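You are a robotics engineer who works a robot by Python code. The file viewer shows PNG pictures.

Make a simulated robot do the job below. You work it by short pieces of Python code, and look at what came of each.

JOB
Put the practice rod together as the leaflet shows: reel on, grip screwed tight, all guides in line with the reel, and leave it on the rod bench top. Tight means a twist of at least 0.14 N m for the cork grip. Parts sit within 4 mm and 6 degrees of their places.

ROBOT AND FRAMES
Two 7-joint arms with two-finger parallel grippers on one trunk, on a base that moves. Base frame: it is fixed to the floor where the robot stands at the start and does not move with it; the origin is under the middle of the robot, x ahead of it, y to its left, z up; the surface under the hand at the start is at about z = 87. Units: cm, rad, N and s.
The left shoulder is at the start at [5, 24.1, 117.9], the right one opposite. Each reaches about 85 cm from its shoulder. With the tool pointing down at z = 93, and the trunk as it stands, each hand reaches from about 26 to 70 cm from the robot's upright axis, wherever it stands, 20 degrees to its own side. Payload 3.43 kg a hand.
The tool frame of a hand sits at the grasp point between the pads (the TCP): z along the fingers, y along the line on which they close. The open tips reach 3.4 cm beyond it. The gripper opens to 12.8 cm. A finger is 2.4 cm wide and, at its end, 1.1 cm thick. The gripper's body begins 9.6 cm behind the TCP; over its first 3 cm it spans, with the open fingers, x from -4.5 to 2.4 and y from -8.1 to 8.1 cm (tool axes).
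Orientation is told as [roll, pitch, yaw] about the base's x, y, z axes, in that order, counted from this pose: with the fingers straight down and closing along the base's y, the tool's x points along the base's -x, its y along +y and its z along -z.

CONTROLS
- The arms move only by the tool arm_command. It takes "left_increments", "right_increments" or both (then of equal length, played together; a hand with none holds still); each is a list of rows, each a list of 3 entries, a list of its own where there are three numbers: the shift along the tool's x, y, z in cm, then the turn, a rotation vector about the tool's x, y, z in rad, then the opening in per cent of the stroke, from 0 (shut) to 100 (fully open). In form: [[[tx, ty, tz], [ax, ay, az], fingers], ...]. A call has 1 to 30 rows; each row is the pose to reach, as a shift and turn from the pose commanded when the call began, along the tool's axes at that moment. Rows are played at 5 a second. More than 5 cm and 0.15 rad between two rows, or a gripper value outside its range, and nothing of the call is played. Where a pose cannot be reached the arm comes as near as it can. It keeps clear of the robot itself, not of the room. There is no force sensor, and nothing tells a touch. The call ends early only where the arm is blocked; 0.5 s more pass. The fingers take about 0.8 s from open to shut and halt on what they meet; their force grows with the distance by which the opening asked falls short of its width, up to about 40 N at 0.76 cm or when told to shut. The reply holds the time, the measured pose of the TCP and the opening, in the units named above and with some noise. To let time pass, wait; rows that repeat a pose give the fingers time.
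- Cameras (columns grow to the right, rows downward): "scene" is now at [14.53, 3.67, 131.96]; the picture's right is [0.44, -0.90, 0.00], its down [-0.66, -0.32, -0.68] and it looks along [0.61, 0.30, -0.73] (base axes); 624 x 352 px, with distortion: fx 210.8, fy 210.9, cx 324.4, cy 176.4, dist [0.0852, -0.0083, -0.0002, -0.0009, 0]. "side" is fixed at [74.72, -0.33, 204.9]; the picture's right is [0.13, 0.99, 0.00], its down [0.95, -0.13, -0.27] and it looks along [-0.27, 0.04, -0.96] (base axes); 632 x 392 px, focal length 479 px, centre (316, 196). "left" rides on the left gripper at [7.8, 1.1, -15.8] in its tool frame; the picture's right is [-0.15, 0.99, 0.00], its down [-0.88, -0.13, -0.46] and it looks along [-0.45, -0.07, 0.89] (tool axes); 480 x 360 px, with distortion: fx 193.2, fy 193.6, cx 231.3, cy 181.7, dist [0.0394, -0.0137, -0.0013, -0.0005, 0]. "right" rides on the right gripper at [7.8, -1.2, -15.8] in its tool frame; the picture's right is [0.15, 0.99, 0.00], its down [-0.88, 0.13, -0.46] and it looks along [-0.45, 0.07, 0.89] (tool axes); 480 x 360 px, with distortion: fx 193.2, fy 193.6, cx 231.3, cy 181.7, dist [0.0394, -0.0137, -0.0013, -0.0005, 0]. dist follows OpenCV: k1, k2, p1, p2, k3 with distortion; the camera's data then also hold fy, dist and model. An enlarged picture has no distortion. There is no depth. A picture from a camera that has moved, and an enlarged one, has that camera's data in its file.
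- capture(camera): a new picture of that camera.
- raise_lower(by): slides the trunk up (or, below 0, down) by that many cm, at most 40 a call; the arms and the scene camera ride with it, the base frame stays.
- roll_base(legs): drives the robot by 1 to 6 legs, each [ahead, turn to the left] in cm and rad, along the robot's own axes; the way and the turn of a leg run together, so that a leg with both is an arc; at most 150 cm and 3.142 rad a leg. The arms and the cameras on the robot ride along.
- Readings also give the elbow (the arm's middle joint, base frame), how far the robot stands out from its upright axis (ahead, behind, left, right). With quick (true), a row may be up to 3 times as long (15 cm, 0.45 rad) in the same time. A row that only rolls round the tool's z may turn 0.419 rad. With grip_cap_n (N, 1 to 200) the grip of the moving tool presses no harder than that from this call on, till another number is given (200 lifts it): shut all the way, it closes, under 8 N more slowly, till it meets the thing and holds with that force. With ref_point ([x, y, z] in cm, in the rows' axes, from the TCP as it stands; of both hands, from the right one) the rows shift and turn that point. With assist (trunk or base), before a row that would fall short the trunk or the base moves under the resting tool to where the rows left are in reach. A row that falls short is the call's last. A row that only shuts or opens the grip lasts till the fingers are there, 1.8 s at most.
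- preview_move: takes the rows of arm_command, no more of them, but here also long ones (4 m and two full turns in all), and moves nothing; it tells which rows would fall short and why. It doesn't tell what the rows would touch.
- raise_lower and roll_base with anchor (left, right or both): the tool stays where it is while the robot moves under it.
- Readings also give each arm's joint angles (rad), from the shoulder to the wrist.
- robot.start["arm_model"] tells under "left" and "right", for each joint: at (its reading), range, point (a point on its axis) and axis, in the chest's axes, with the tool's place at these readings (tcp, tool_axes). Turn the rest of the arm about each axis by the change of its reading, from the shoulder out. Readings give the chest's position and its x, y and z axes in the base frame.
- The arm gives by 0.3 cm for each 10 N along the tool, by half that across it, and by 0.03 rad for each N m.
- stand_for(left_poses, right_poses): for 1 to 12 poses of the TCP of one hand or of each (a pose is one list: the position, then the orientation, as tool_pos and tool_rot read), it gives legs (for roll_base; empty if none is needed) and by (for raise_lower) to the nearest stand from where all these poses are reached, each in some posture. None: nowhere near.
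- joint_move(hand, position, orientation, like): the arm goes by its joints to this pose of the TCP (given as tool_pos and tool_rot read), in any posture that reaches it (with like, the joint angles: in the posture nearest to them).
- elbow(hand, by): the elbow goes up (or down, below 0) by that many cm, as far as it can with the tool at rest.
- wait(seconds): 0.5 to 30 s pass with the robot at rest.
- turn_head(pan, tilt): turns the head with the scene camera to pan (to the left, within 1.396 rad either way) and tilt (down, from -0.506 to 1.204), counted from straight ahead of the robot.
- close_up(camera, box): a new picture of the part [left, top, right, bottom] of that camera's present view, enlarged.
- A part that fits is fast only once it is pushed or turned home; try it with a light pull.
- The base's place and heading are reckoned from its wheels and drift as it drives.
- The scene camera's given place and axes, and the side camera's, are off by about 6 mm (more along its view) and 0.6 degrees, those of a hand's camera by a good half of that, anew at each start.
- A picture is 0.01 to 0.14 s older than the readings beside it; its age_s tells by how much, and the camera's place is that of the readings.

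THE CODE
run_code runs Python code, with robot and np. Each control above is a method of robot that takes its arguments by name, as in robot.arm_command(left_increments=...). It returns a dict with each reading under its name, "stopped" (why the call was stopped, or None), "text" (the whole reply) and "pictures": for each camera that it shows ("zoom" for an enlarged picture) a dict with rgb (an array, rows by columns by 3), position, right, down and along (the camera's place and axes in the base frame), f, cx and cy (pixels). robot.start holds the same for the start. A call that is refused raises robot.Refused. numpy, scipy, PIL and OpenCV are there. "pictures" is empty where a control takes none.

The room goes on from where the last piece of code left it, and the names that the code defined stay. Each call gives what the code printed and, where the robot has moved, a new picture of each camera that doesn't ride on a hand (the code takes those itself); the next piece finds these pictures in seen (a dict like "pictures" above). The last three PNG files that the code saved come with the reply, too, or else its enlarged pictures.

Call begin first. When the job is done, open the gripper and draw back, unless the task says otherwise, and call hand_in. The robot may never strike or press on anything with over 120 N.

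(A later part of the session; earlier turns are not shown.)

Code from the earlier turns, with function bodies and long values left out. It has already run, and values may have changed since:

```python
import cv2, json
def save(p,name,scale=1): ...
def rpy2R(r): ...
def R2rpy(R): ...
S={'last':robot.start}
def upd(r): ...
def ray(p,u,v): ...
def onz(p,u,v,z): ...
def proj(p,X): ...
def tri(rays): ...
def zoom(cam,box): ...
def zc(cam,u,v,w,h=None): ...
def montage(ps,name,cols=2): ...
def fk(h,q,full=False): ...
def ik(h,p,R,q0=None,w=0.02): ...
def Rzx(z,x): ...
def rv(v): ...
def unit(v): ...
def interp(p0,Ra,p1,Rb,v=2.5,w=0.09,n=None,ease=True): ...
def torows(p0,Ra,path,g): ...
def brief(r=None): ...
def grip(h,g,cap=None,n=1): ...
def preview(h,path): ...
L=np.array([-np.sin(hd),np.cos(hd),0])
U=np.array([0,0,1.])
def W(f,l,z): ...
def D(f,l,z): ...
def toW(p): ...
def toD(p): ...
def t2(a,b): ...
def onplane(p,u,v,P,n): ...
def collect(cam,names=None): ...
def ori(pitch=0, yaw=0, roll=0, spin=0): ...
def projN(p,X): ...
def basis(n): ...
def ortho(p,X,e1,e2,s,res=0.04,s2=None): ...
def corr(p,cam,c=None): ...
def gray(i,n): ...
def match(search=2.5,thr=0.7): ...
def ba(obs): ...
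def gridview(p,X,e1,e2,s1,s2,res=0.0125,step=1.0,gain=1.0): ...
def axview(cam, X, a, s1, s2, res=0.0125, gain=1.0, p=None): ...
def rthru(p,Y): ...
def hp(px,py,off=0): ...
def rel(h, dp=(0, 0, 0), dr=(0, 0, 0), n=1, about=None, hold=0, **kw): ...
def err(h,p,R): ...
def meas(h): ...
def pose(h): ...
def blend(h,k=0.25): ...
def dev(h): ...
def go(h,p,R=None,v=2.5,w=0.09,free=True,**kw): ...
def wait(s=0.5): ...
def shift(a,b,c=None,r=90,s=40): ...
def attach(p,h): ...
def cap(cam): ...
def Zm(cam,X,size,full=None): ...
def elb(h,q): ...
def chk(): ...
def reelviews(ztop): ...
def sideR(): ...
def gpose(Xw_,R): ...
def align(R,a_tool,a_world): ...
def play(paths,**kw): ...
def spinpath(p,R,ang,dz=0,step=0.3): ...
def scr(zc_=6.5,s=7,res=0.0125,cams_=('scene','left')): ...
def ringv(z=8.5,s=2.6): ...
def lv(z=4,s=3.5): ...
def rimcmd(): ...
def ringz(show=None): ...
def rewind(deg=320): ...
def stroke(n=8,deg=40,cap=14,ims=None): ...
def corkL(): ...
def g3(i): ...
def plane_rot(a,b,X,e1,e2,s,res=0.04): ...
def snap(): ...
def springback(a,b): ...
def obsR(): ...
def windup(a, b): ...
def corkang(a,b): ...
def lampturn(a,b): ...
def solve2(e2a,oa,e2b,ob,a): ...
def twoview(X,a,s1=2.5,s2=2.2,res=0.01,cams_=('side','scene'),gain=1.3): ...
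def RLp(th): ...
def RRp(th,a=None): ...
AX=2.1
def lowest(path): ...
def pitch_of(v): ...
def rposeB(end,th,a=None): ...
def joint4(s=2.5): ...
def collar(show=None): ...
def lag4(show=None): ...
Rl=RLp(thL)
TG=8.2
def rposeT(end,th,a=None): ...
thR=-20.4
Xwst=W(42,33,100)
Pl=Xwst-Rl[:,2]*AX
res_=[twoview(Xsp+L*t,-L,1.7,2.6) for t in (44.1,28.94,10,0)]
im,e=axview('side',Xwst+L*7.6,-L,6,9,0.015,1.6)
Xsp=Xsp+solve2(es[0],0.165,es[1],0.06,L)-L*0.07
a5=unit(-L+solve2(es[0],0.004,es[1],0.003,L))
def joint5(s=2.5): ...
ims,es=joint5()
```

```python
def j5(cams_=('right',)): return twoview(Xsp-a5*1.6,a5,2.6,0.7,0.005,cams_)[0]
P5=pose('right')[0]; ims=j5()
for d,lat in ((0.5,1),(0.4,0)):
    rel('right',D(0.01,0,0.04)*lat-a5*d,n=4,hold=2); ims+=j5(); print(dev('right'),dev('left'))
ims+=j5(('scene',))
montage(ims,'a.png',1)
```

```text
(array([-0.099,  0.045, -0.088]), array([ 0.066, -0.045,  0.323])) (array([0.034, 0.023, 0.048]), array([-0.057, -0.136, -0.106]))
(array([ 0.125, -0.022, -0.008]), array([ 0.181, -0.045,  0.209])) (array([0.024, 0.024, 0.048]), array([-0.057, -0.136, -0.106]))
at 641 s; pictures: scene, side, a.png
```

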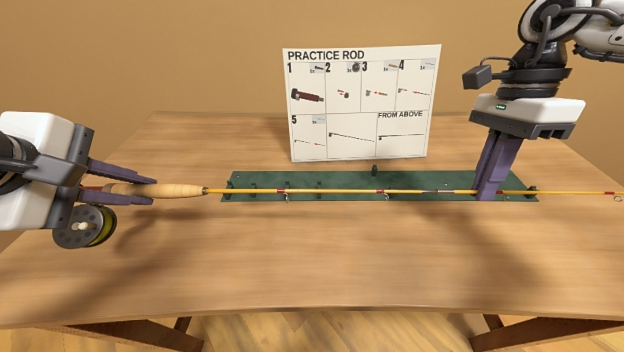

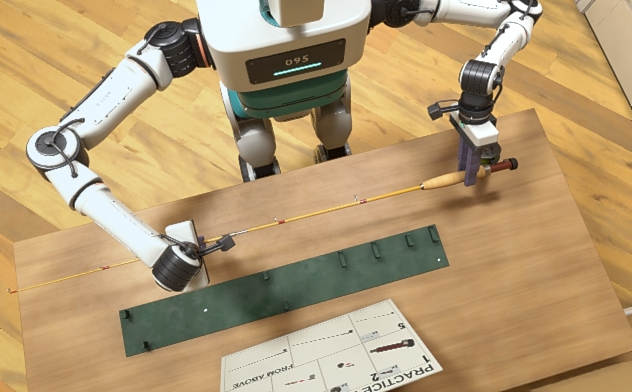

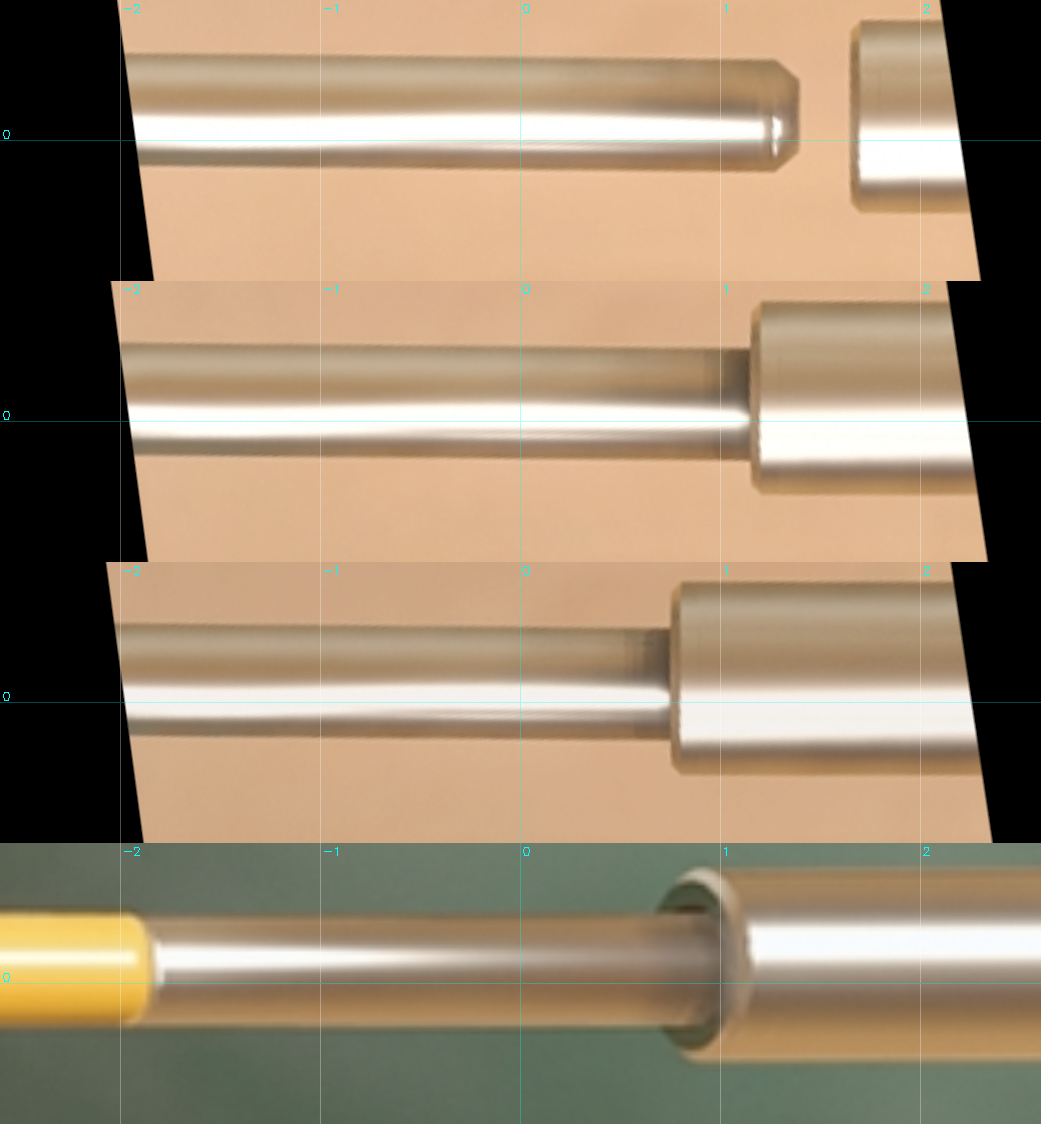

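```python
def gap5(show=None):
    p,R=pose('right'); X0=p+R[:,2]*2.15; a=-R[:,0]; X=X0-a*(TG+0.9)
    z=Zm('right',X,7.5); e2=unit(np.cross(unit(X-z['position']),a))
    im=ortho(z,X,a,e2,2.2,0.005,0.2).astype(np.float32).mean(0); g=cv2.GaussianBlur(im[None],(0,0),2.0)[0]
    x=(np.arange(len(g))-(len(g)-1)/2)*0.005; sat=(g[:,0]-g[:,2])/(g.sum(1)+1); d=-np.gradient(sat); m=(x>-1.9)&(x<0.8)
    if show is not None: show.append(gridview(z,X,a,e2,2.2,0.7,0.005,gain=1.3))
    return round(0.9-float(x[np.argmax(np.where(m,d,-1))]),3)
ims=[]
for d in (0.45,0.45,0.45):
    rel('right',-a5*d,n=3,hold=2); print(round(-(pose('right')[0]-P5)@a5-0.25,2),gap5(ims),dev('right'),dev('left'))
montage(ims,'a.png',1)
Et=pose('right')[0]+pose('right')[1][:,2]*2.15-a5*TG
res_=[twoview(X,a5,1.5,2.1,0.008) for X in (Xsp-a5*10,Et+a5*11.9,Et+a5*29.8,Et+a5*49.3)]
montage([r[0][0] for r in res_]+[r[0][1] for r in res_],'b.png',4); print([toD(e) for e in res_[2][1]])
```

```text
1.1 2.395 (array([-0.085,  0.009, -0.008]), array([ 0.181, -0.045,  0.323])) (array([0.024, 0.024, 0.048]), array([-0.058, -0.136, -0.163]))
1.55 2.06 (array([-0.01 , -0.017,  0.032]), array([ 0.181, -0.045,  0.323])) (array([0.032, 0.013, 0.058]), array([-0.058, -0.136, -0.163]))
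2.0 1.645 (array([-0.05 , -0.078, -0.098]), array([ 0.181, -0.045,  0.323])) (array([0.025, 0.034, 0.048]), array([-0.   , -0.136, -0.106]))
[array([-0.973,  0.004,  0.229]), array([-0.766,  0.003, -0.643])]
at 644 s; pictures: scene, side, a.png, b.png
```

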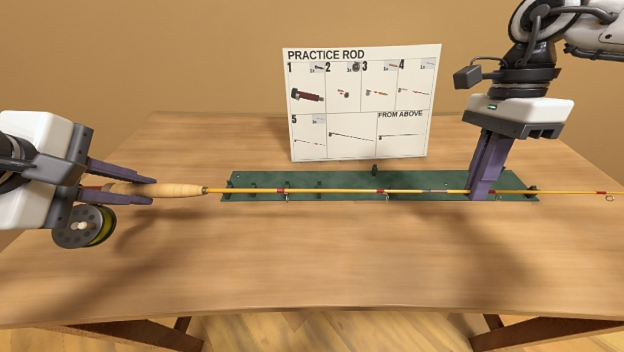

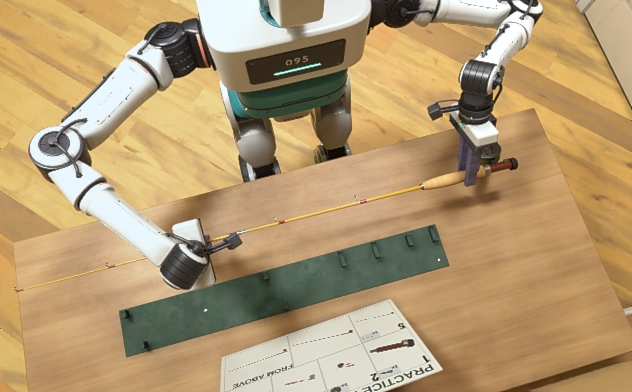

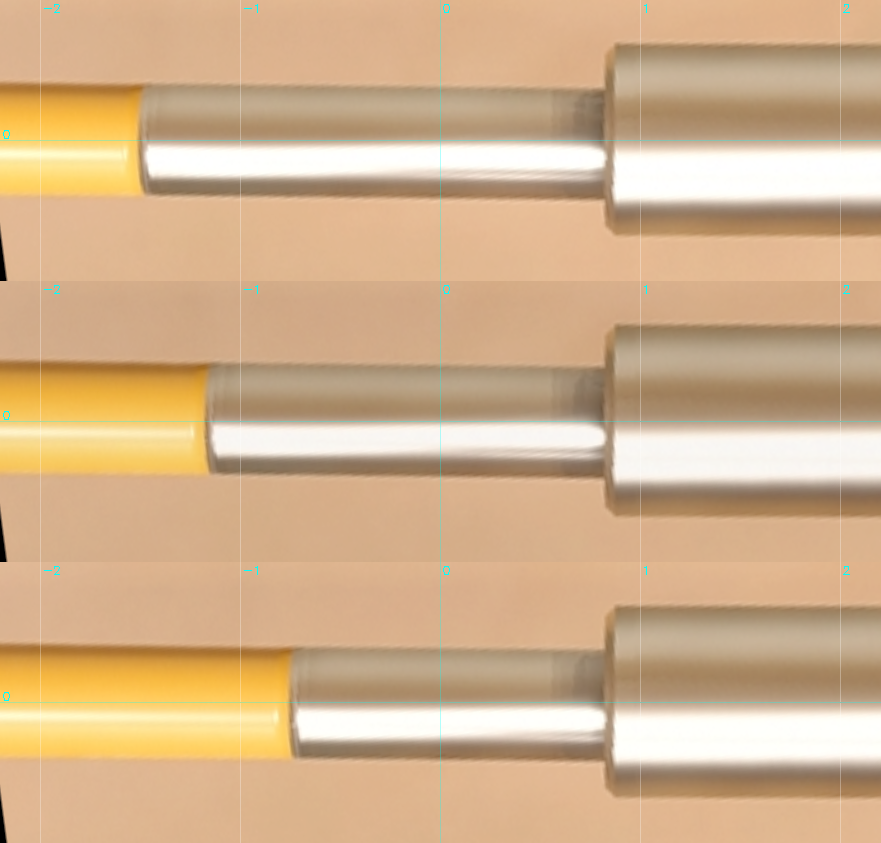

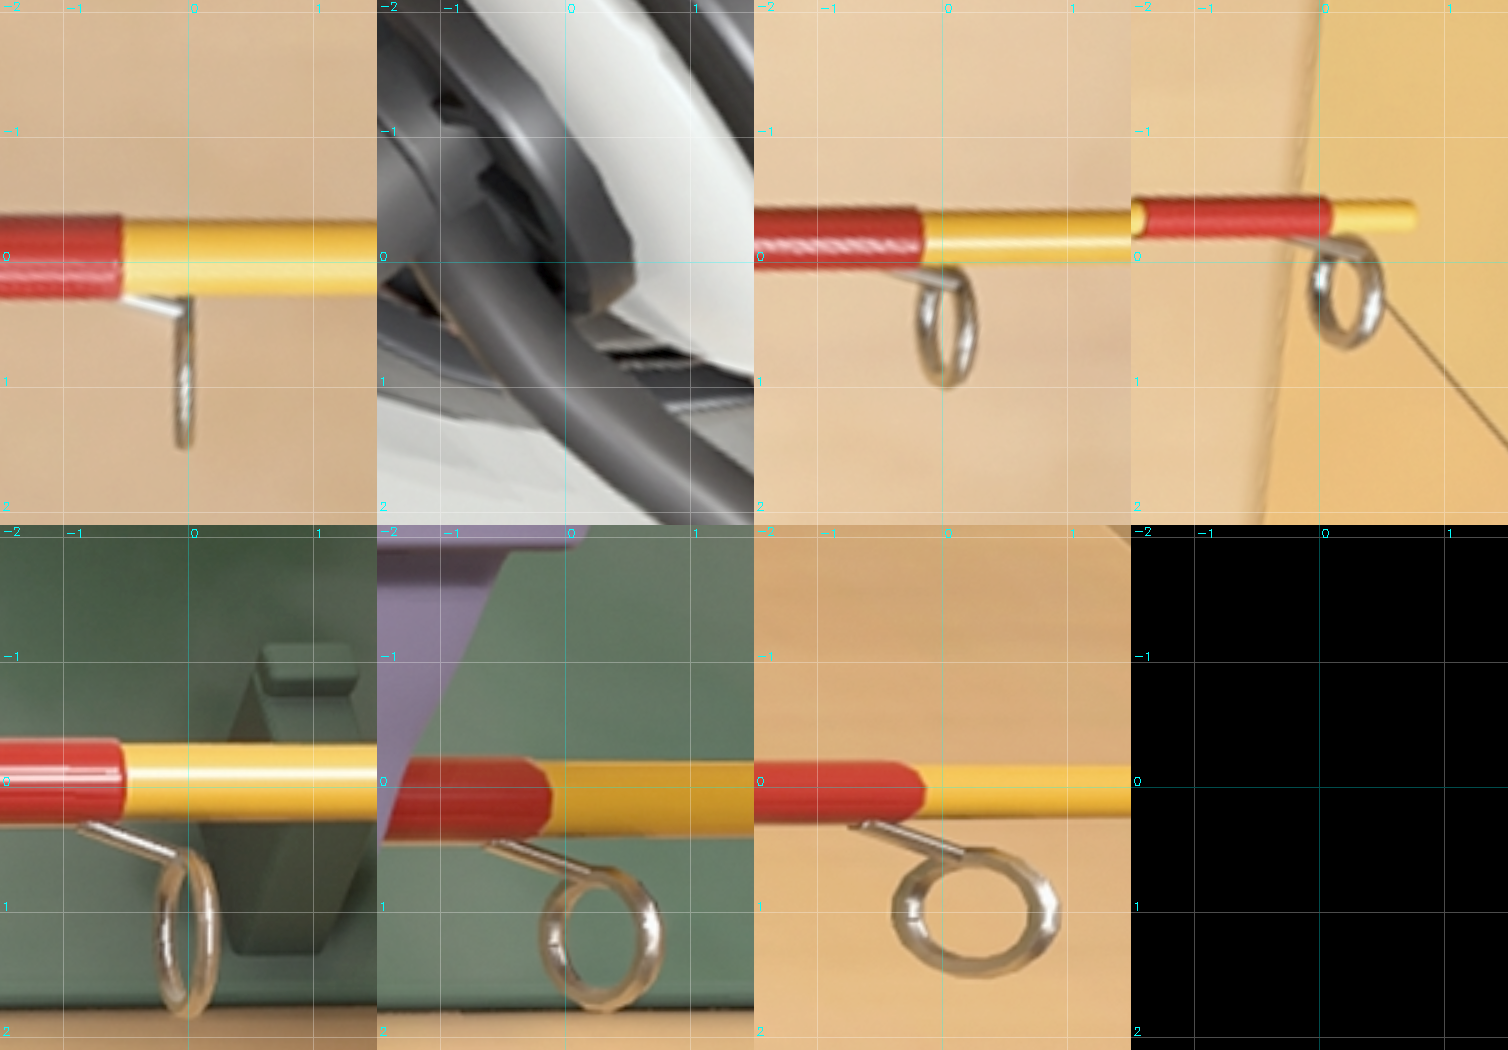

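```python
ims=[]; g0=gap5(); d0=-(pose('right')[0]-P5)@a5
for k in range(8):
    rel('right',-a5*0.25,n=3,hold=2); g=gap5(ims); d=-(pose('right')[0]-P5)@a5-d0
    print('cmd',round(d,2),'gap',g,'lag',round(d-(g0-g),3),dev('right'),dev('left'))
    if d-(g0-g)>0.42: break
montage(ims[-3:],'a.png',1)
```

```text
cmd 0.25 gap 1.27 lag -0.125 (array([-0.027,  0.001, -0.128]), array([ 0.066, -0.045,  0.209])) (array([0.025, 0.034, 0.038]), array([-0.   , -0.136, -0.106]))
cmd 0.5 gap 1.115 lag -0.03 (array([ 0.055, -0.23 , -0.148]), array([ 0.181, -0.045,  0.209])) (array([0.025, 0.034, 0.048]), array([-0.   , -0.136, -0.106]))
cmd 0.75 gap 0.805 lag -0.09 (array([ 0.092,  0.03 , -0.098]), array([ 0.181, -0.045,  0.209])) (array([0.024, 0.024, 0.048]), array([-0.057, -0.136, -0.106]))
cmd 1.0 gap 0.575 lag -0.07 (array([-0.024,  0.128, -0.108]), array([ 0.181, -0.045,  0.323])) (array([0.025, 0.034, 0.048]), array([-0.057, -0.136, -0.106]))
cmd 1.25 gap 0.57 lag 0.175 (array([ 0.028, -0.25 , -0.128]), array([-0.163,  0.07 ,  0.037])) (array([0.116, 0.032, 0.018]), array([ 0.057, -0.193,  0.009]))
cmd 1.5 gap 0.57 lag 0.425 (array([-0.023, -0.271,  0.032]), array([-0.278,  0.07 ,  0.037])) (array([ 0.028,  0.286, -0.042]), array([ 0.172, -0.193,  0.008]))
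at 651 s; pictures: scene, side, a.png
```

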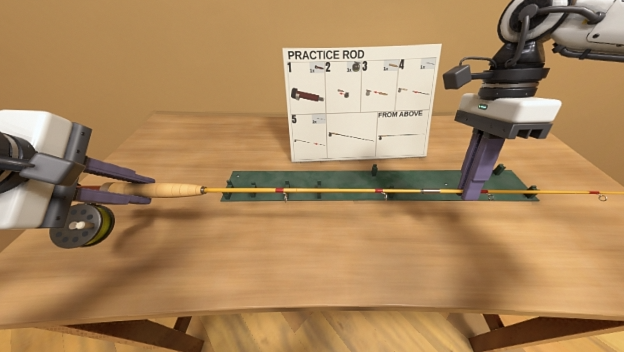

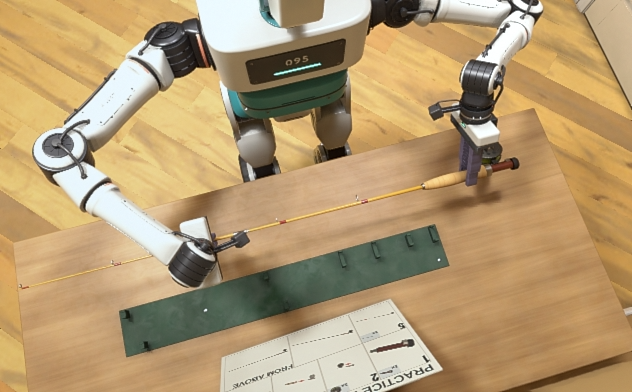

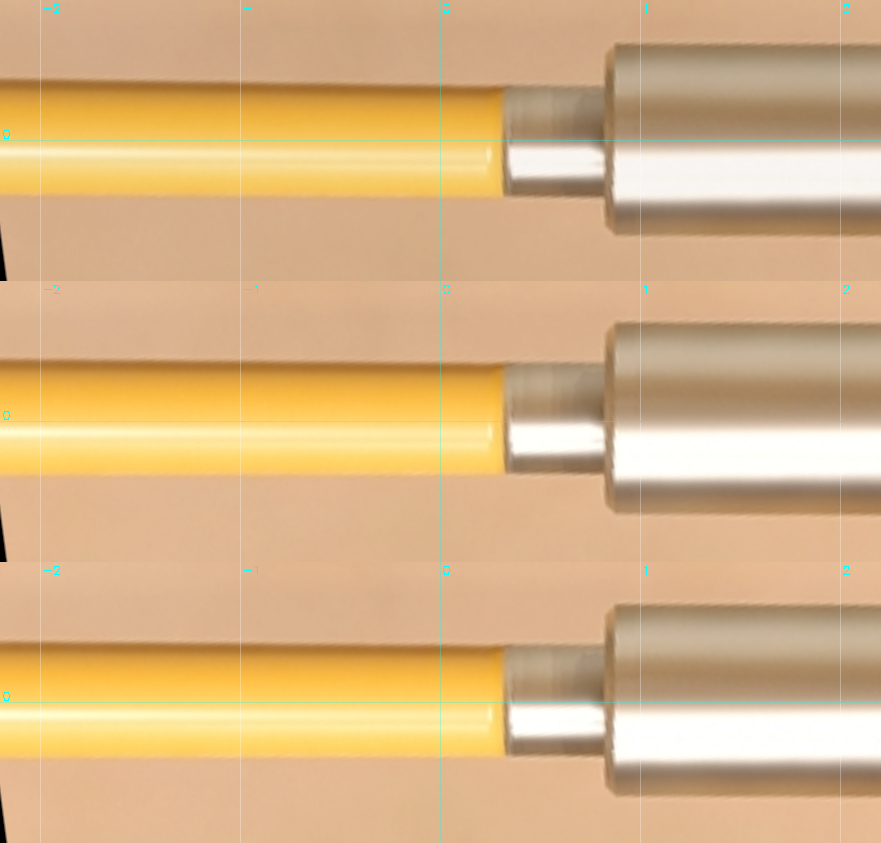

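```python
for d in (0.48,0.13,0.13,-0.26):
    rel('right',a5*d,n=3,hold=2); print(d,'gap',gap5(),dev('right'),dev('left'))
ims=[]; gap5(ims); montage(ims,'a.png',1)
```

```text
0.48 gap 0.57 (array([-0.033,  0.119,  0.032]), array([-0.163,  0.07 ,  0.037])) (array([ 0.048, -0.02 , -0.002]), array([ 0.057, -0.193, -0.049]))
0.13 gap 0.575 (array([ 0.03 , -0.041, -0.128]), array([-0.277,  0.128,  0.037])) (array([-0.058, -0.137,  0.158]), array([-0.057, -0.193,  0.009]))
0.13 gap 0.575 (array([-0.035,  0.057, -0.118]), array([-0.22 ,  0.013, -0.02 ])) (array([ 0.024, -0.047, -0.082]), array([ 0.057, -0.251, -0.106]))
-0.26 gap 0.575 (array([ 0.076,  0.024, -0.008]), array([-0.22 ,  0.013, -0.02 ])) (array([-0.07 , -0.075, -0.002]), array([ 0.057, -0.251, -0.106]))
at 655 s; pictures: scene, side, a.png
```

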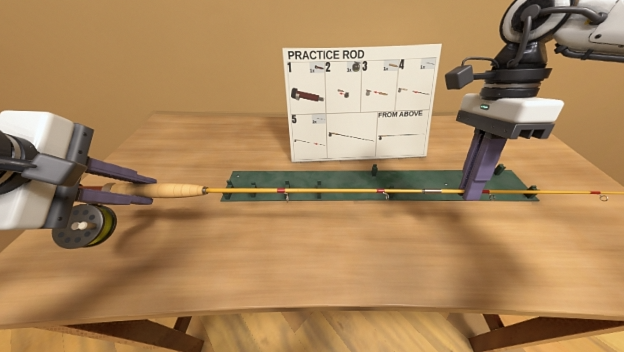

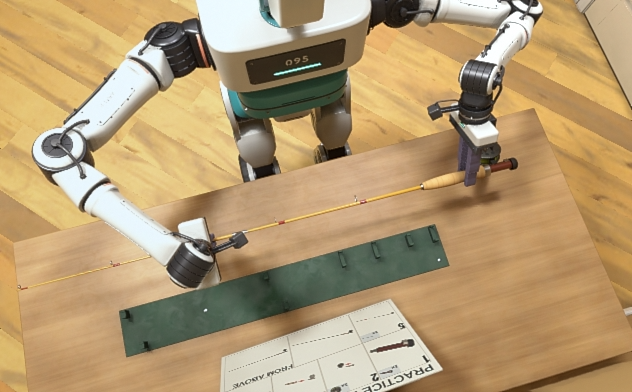

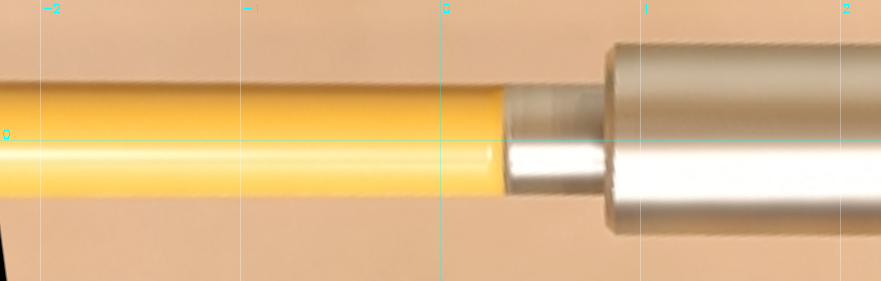

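```python
print(grip('right',22)); wait(0.7)
p,R=pose('right'); go('right',p-R[:,2]*4,R,v=1.0)
go('right',W(42,-32,112),RRp(-5),v=1.5); wait(1.0)
ps=cap('side')
for uv in [(534,108),(14,243),(22,330),(600,262)]: print(toW(onz(ps,*uv,87.0)))
res_=[twoview(Xsp+a5*t,a5,1.7,2.6) for t in (-28.94,-10,26.8,46.3)]
montage([r[0][0] for r in res_]+[r[0][1] for r in res_],'b.png',4); print(S['last']['left_grip_width'])
```

```text
2.8
[25.373 62.508 87.   ]
[ 26.868 -76.515  87.   ]
[ 48.334 -76.593  87.   ]
[68.614 62.542 87.   ]
2.49
at 661 s; pictures: scene, side, b.png
```

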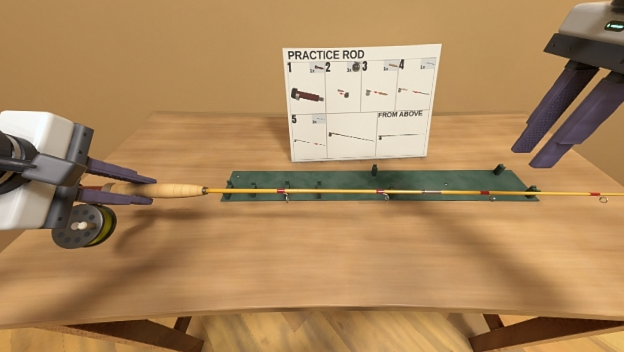

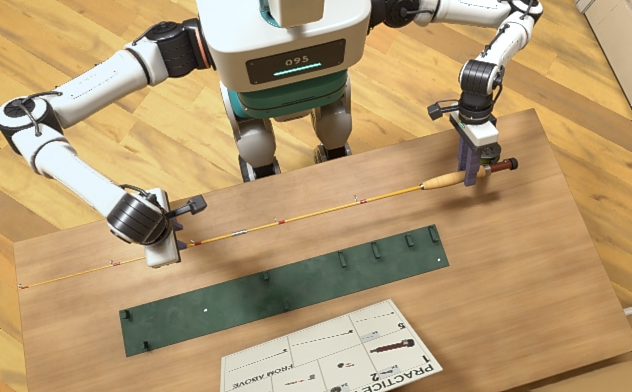

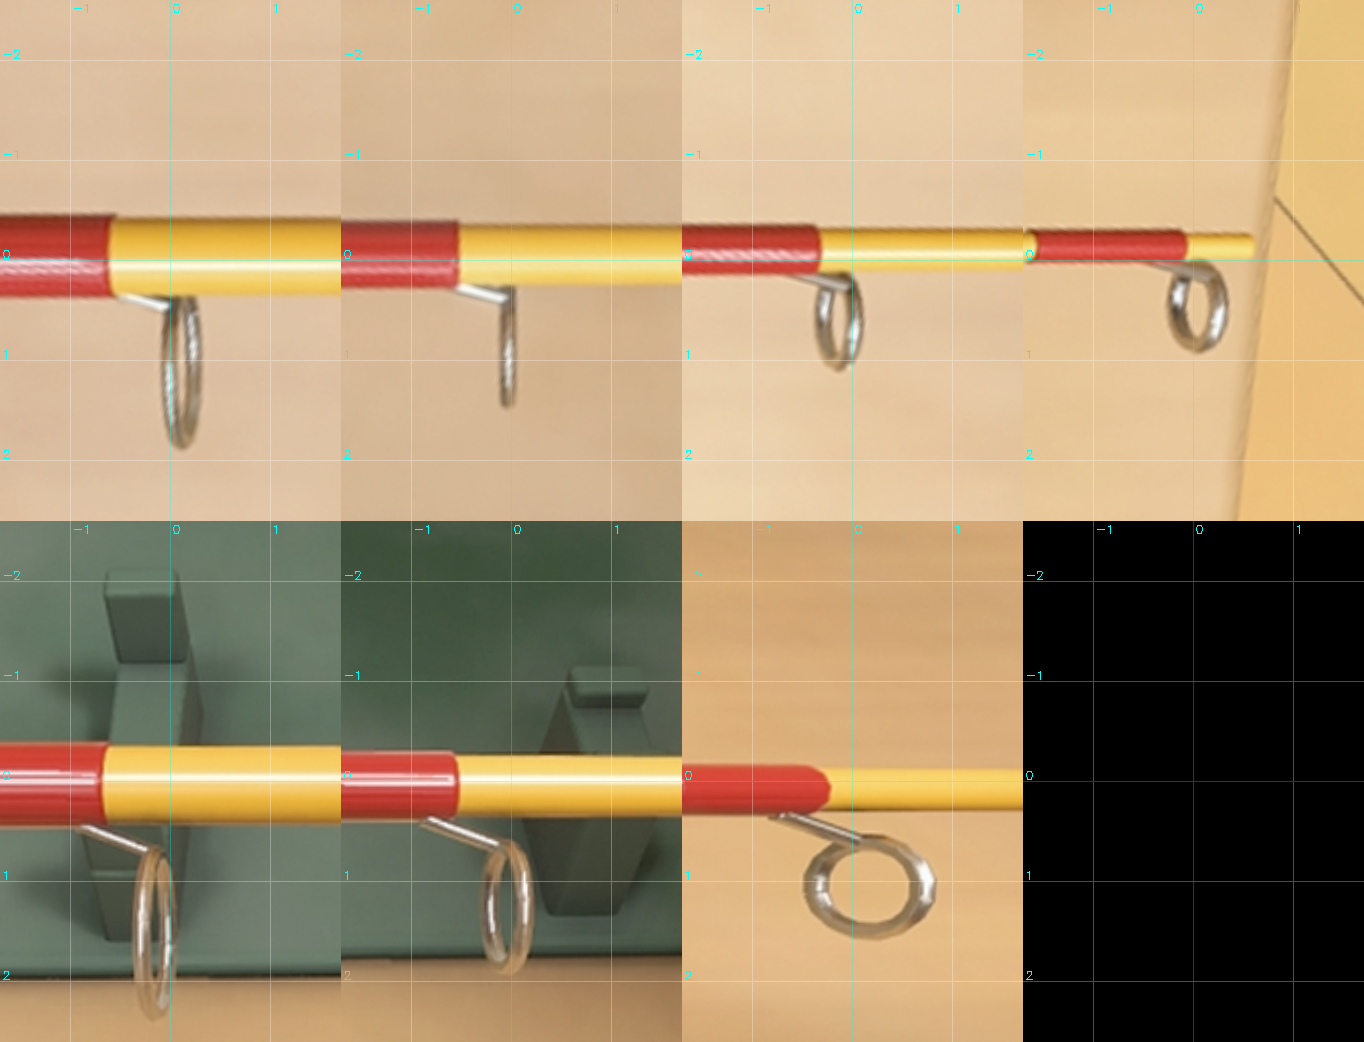

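```python
Rl=RLp(0.3); Xwst=W(43,38,96)
txt=preview('left',interp(*pose('left'),Xwst-Rl[:,2]*AX,Rl,v=3)+[(W(43,38,90.6),Rl)]); print(txt); assert 'every row' in txt
go('left',Xwst-Rl[:,2]*AX,Rl,v=0.8,w=0.035); print(S['last']['left_grip_width'],toW(S['last']['left_elbow']))
Xwst=W(43,38,90.6); go('left',Xwst-Rl[:,2]*AX,Rl,v=0.7); wait(1.0); print(dev('left'),toW(S['last']['left_elbow']))
res_=[twoview(Xwst-L*t,-L,1.7,2.6) for t in (11.2,45.3,82.1,101.6)]
montage([r[0][0] for r in res_]+[r[0][1] for r in res_],'b.png',4); print([toD(e) for e in res_[2][1]])
```

```text
every row is in reach
2.49 [ 17.903  51.844 111.98 ]
(array([-0.081, -0.114,  0.063]), array([-0.   , -0.076, -0.077])) [ 16.681  52.058 111.49 ]
[array([-0.979, -0.   ,  0.202]), array([-0.831,  0.   , -0.557])]
at 668 s; pictures: scene, side, b.png
```

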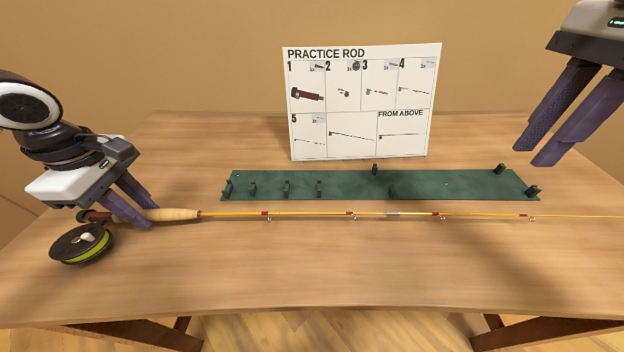

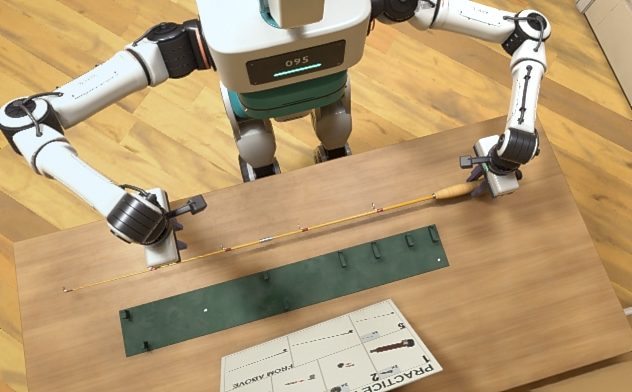

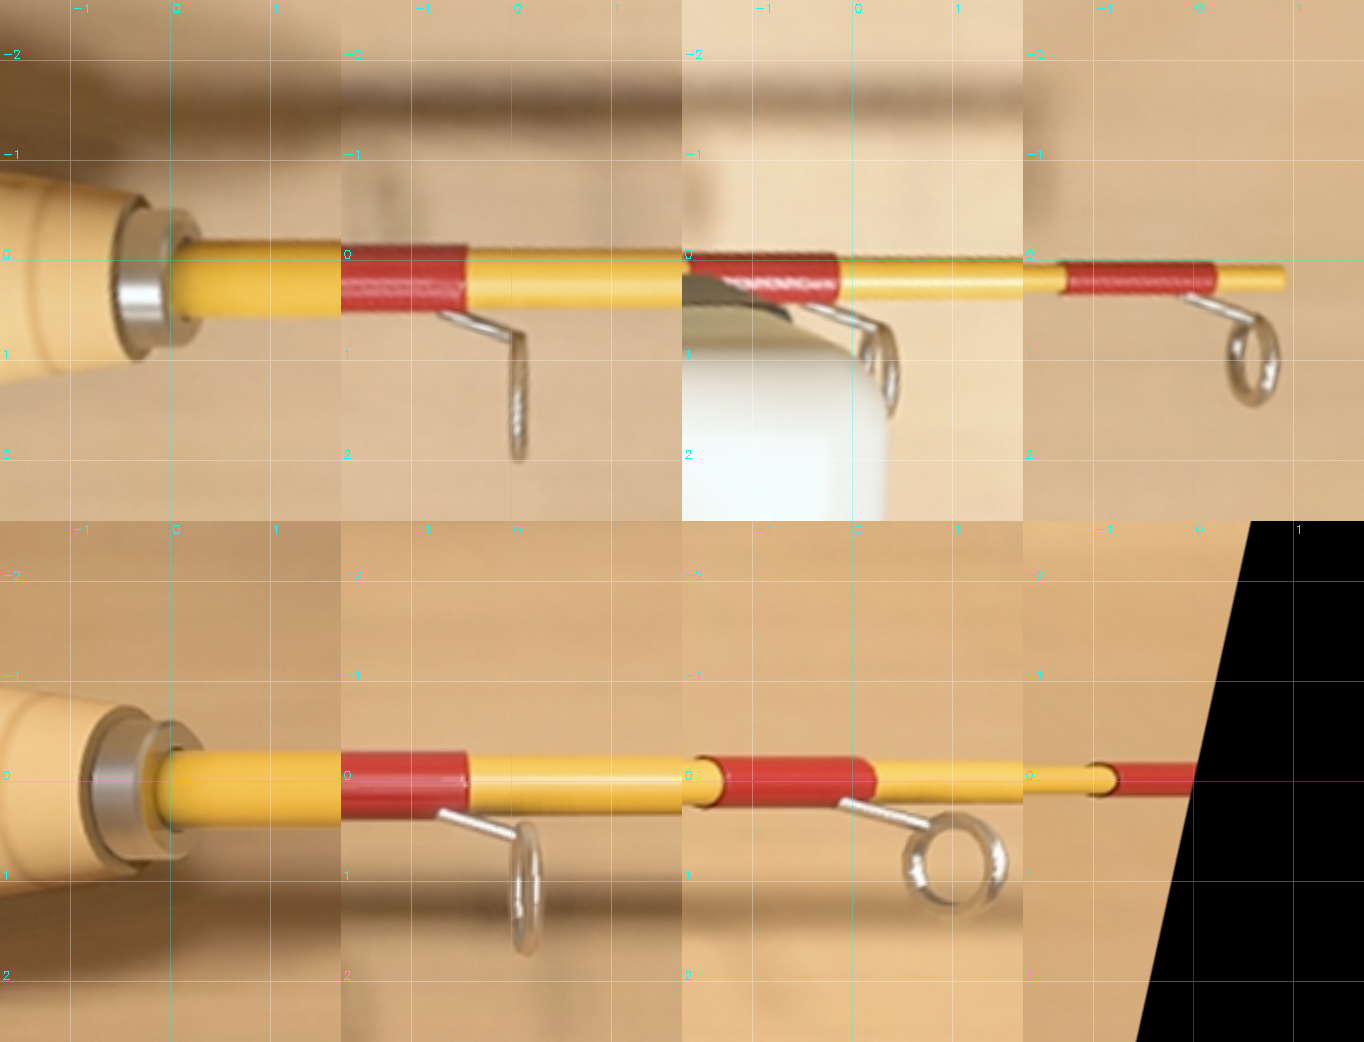

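```python
rel('left',-U*1.8,n=8,hold=2); print(dev('left'))
for i in range(4):
    rel('left',-U*0.11,n=2,hold=2); print(dev('left'),ortho(Zm('scene',W(43,30,88.6),6),W(43,30,88.6),-L,U,0.1).shape)
montage([Zm('scene',W(41,42,88),20),Zm('side',W(41,42,88),24)],'a.png')
print(grip('left',0,cap=4)); wait(0.5); print(grip('left',25)); wait(1.0); print(grip('left',40,cap=200))
p,R=pose('left'); go('left',p+U*5,R,v=0.8); go('left',p+U*14,R,v=2); wait(1.5)
montage([Zm('scene',W(41,42,88),26),Zm('side',W(41,38,88),30)],'b.png')
```

```text
(array([-0.009,  0.048, -0.017]), array([-0.   , -0.076, -0.077]))
(array([0.062, 0.129, 0.073]), array([-0.   , -0.076, -0.077])) (5, 5, 3)
(array([-0.131,  0.044, -0.047]), array([-0.   , -0.076, -0.077])) (5, 5, 3)
(array([-0.108,  0.061,  0.033]), array([-0.   , -0.076, -0.077])) (5, 5, 3)
(array([ 0.05 , -0.041,  0.173]), array([ 0.229,  0.382, -0.019])) (5, 5, 3)
2.54
3.4
5.12
at 683 s; pictures: scene, side, a.png, b.png
```

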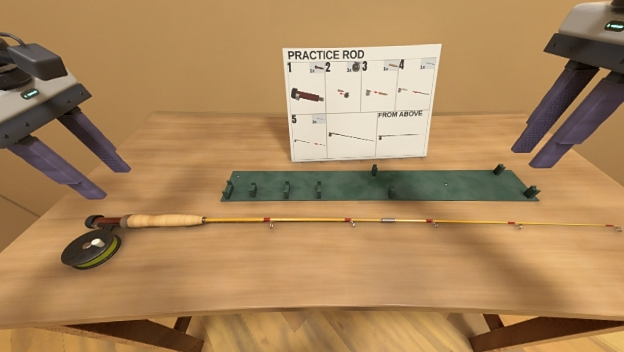

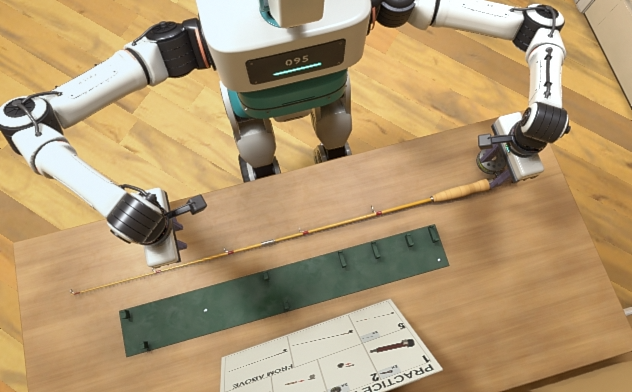

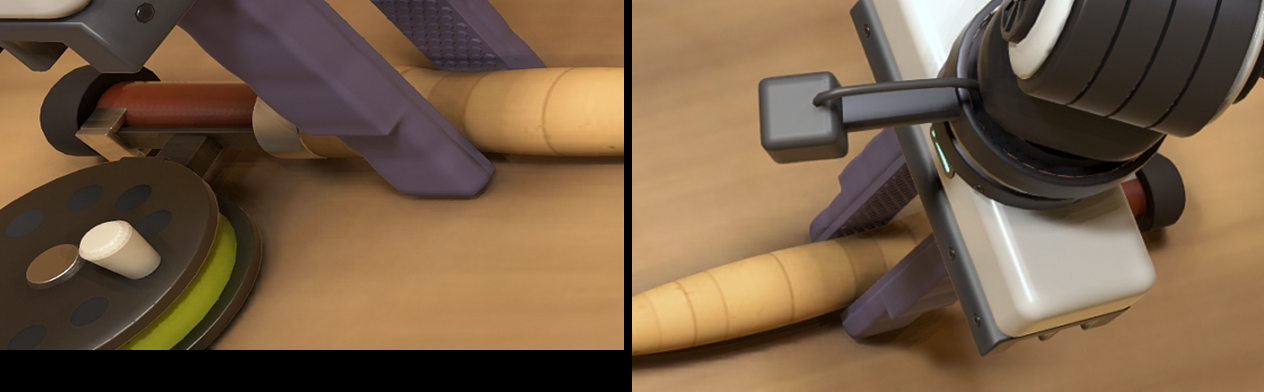

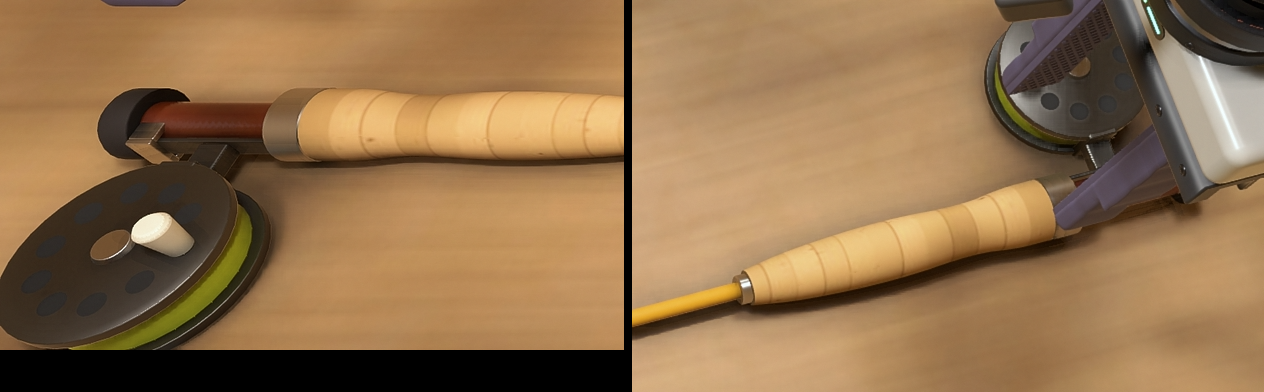

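```python
grip('left',100); grip('right',100)
play({'left':interp(*pose('left'),W(33,34,114),ori(5,45),v=2),'right':interp(*pose('right'),W(33,-34,114),ori(5,-45),v=2)}); wait(2.0); brief()
A=W(42.85,38,88.5); B=W(42.85,-63.6,87.6); af=unit(B-A)
res_=[twoview(A+af*t,af,1.3,2.7,0.009) for t in (26.3,45.3,64.2,82.1,101.6)]
montage([r[0][0] for r in res_]+[r[0][1] for r in res_],'a.png',5); print([[toD(e) for e in r[1]] for r in res_])
ims,es=twoview(A-af*7.6,af,7,10,0.02,gain=1.5); montage([i[380:] for i in ims],'b.png',2); print([toD(e) for e in es])
montage([axview('side',A+af*52.5,af,4,1,0.01,1.2)[0],axview('side',A+af*11.2,af,4,1.5,0.01,1.2)[0]],'c.png',1)
```

```text
L [35.4, 39.05, 113.99] [0.0, -0.087, 0.922] w 12.8 q [2.142, 1.271, -1.499, 2.089, 1.963, -2.018, 1.682]
R [44.39, -28.5, 114.16] [0.0, -0.087, -0.657] w 12.75 q [2.26, 1.269, -1.632, 2.086, -1.166, 1.986, -1.475]
[[array([-0.98 , -0.002,  0.199]), array([-0.847,  0.005, -0.531])], [array([-0.98 , -0.002,  0.199]), array([-0.847,  0.005, -0.531])], [array([-0.98 , -0.002,  0.199]), array([-0.847,  0.005, -0.531])], [array([-0.98 , -0.002,  0.199]), array([-0.847,  0.005, -0.531])], [array([-0.98 , -0.002,  0.199]), array([-0.847,  0.005, -0.531])]]
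[array([-0.98 , -0.002,  0.199]), array([-0.847,  0.005, -0.531])]
at 690 s; pictures: scene, side, a.png, b.png, c.png
```

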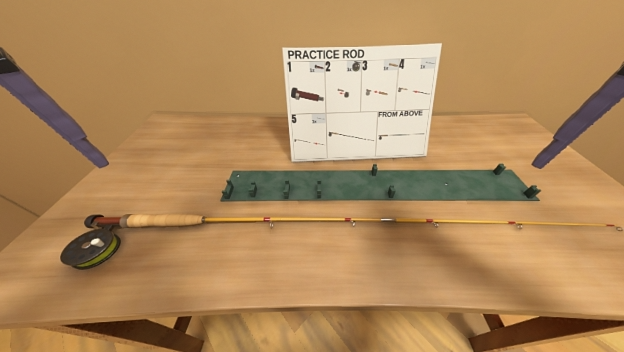

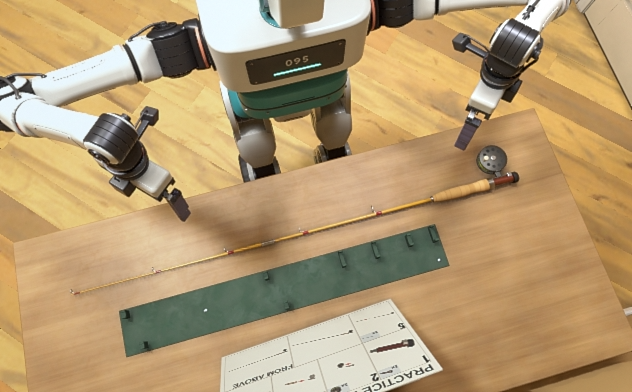

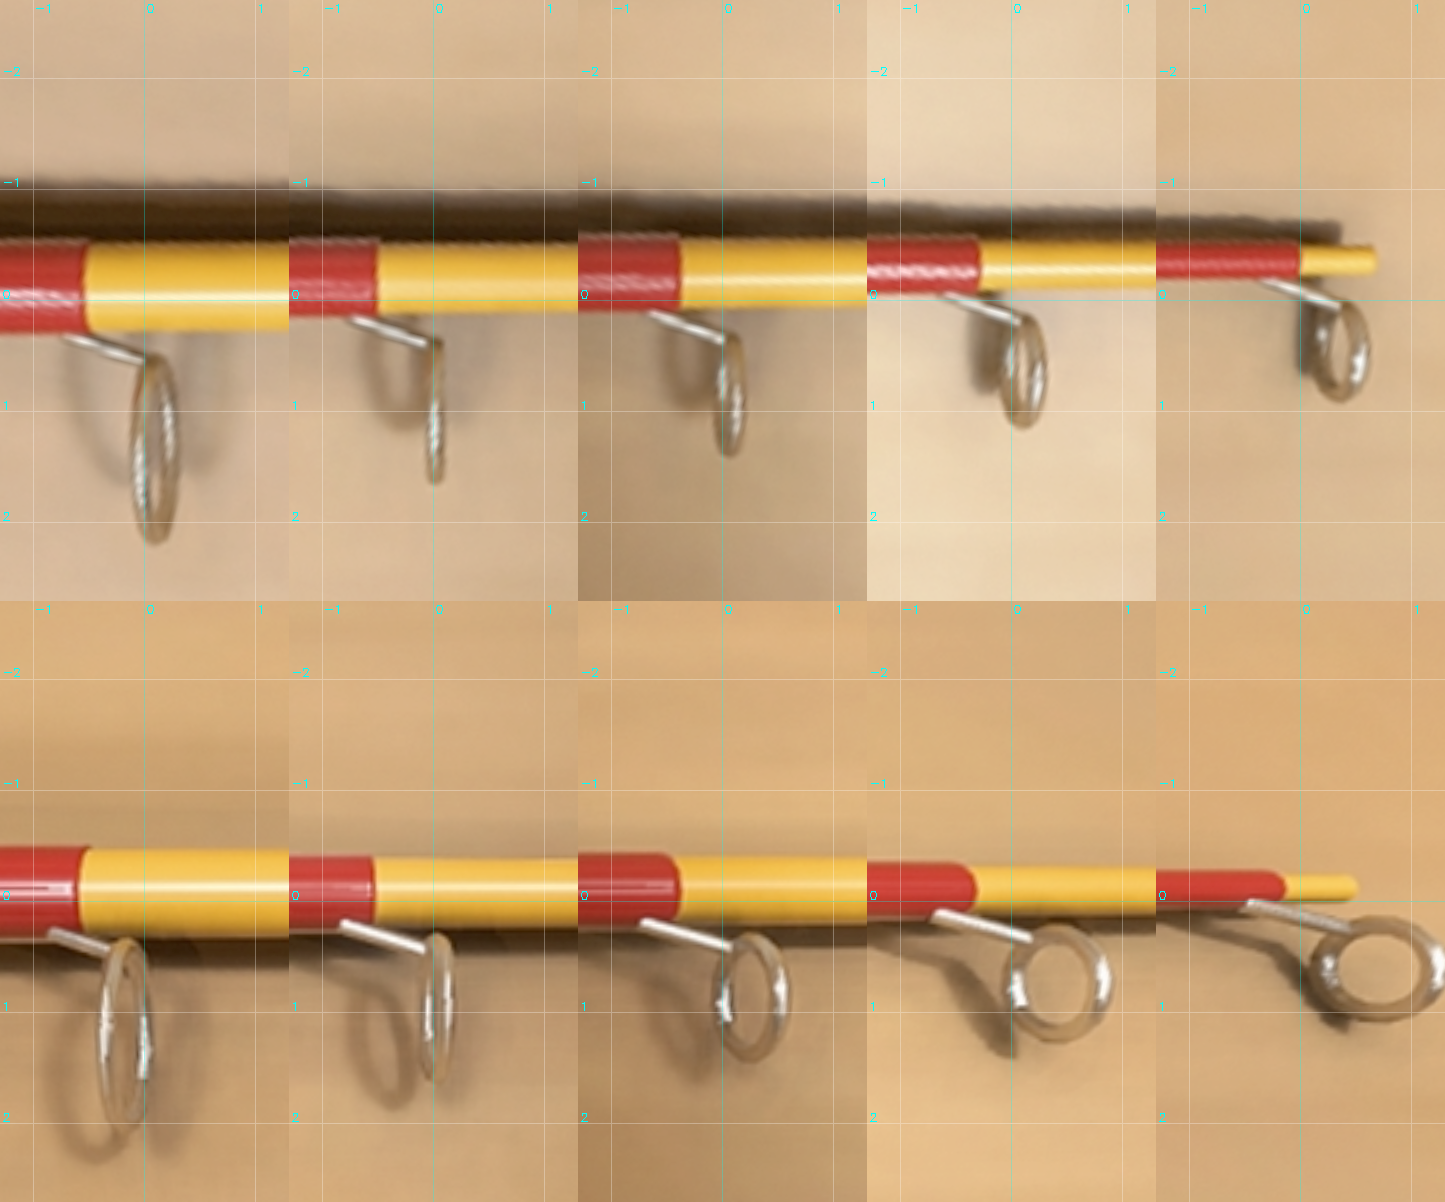

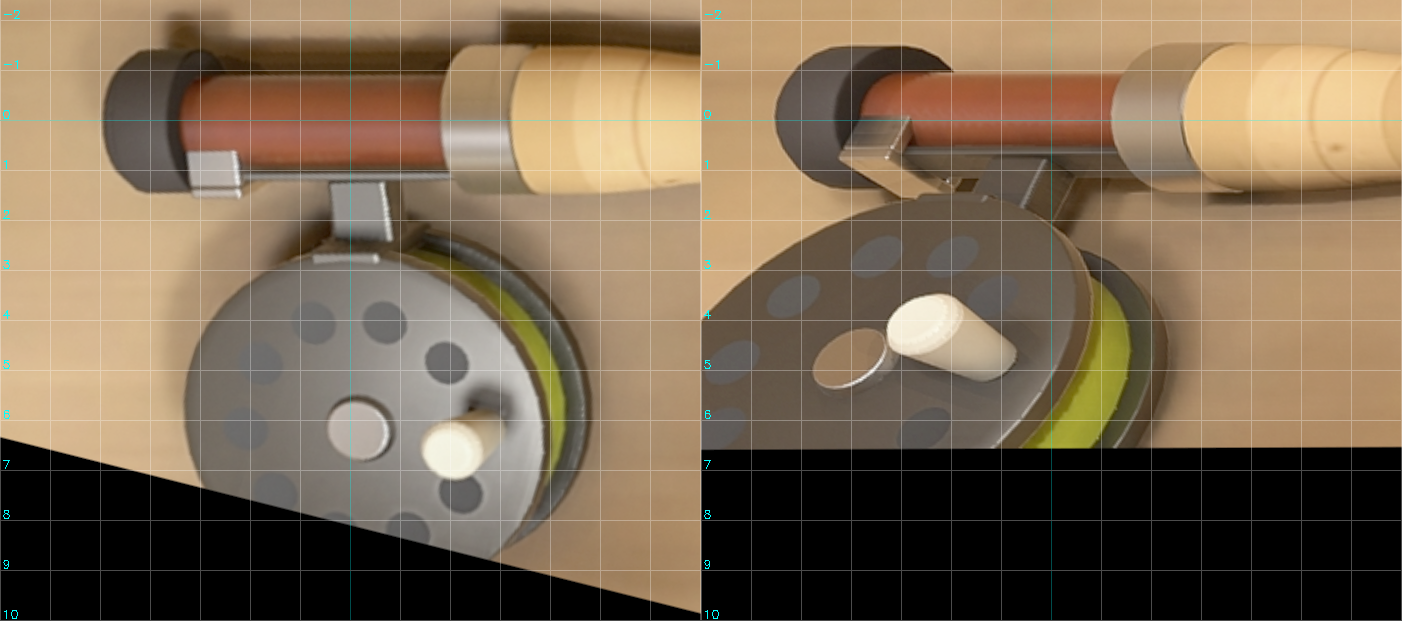

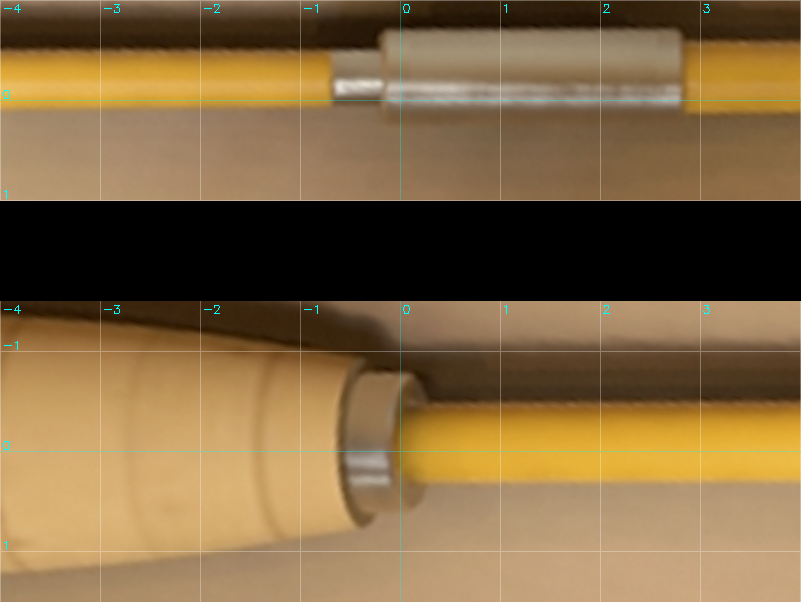

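Request:
hand_in()

```text
Handed in.
```

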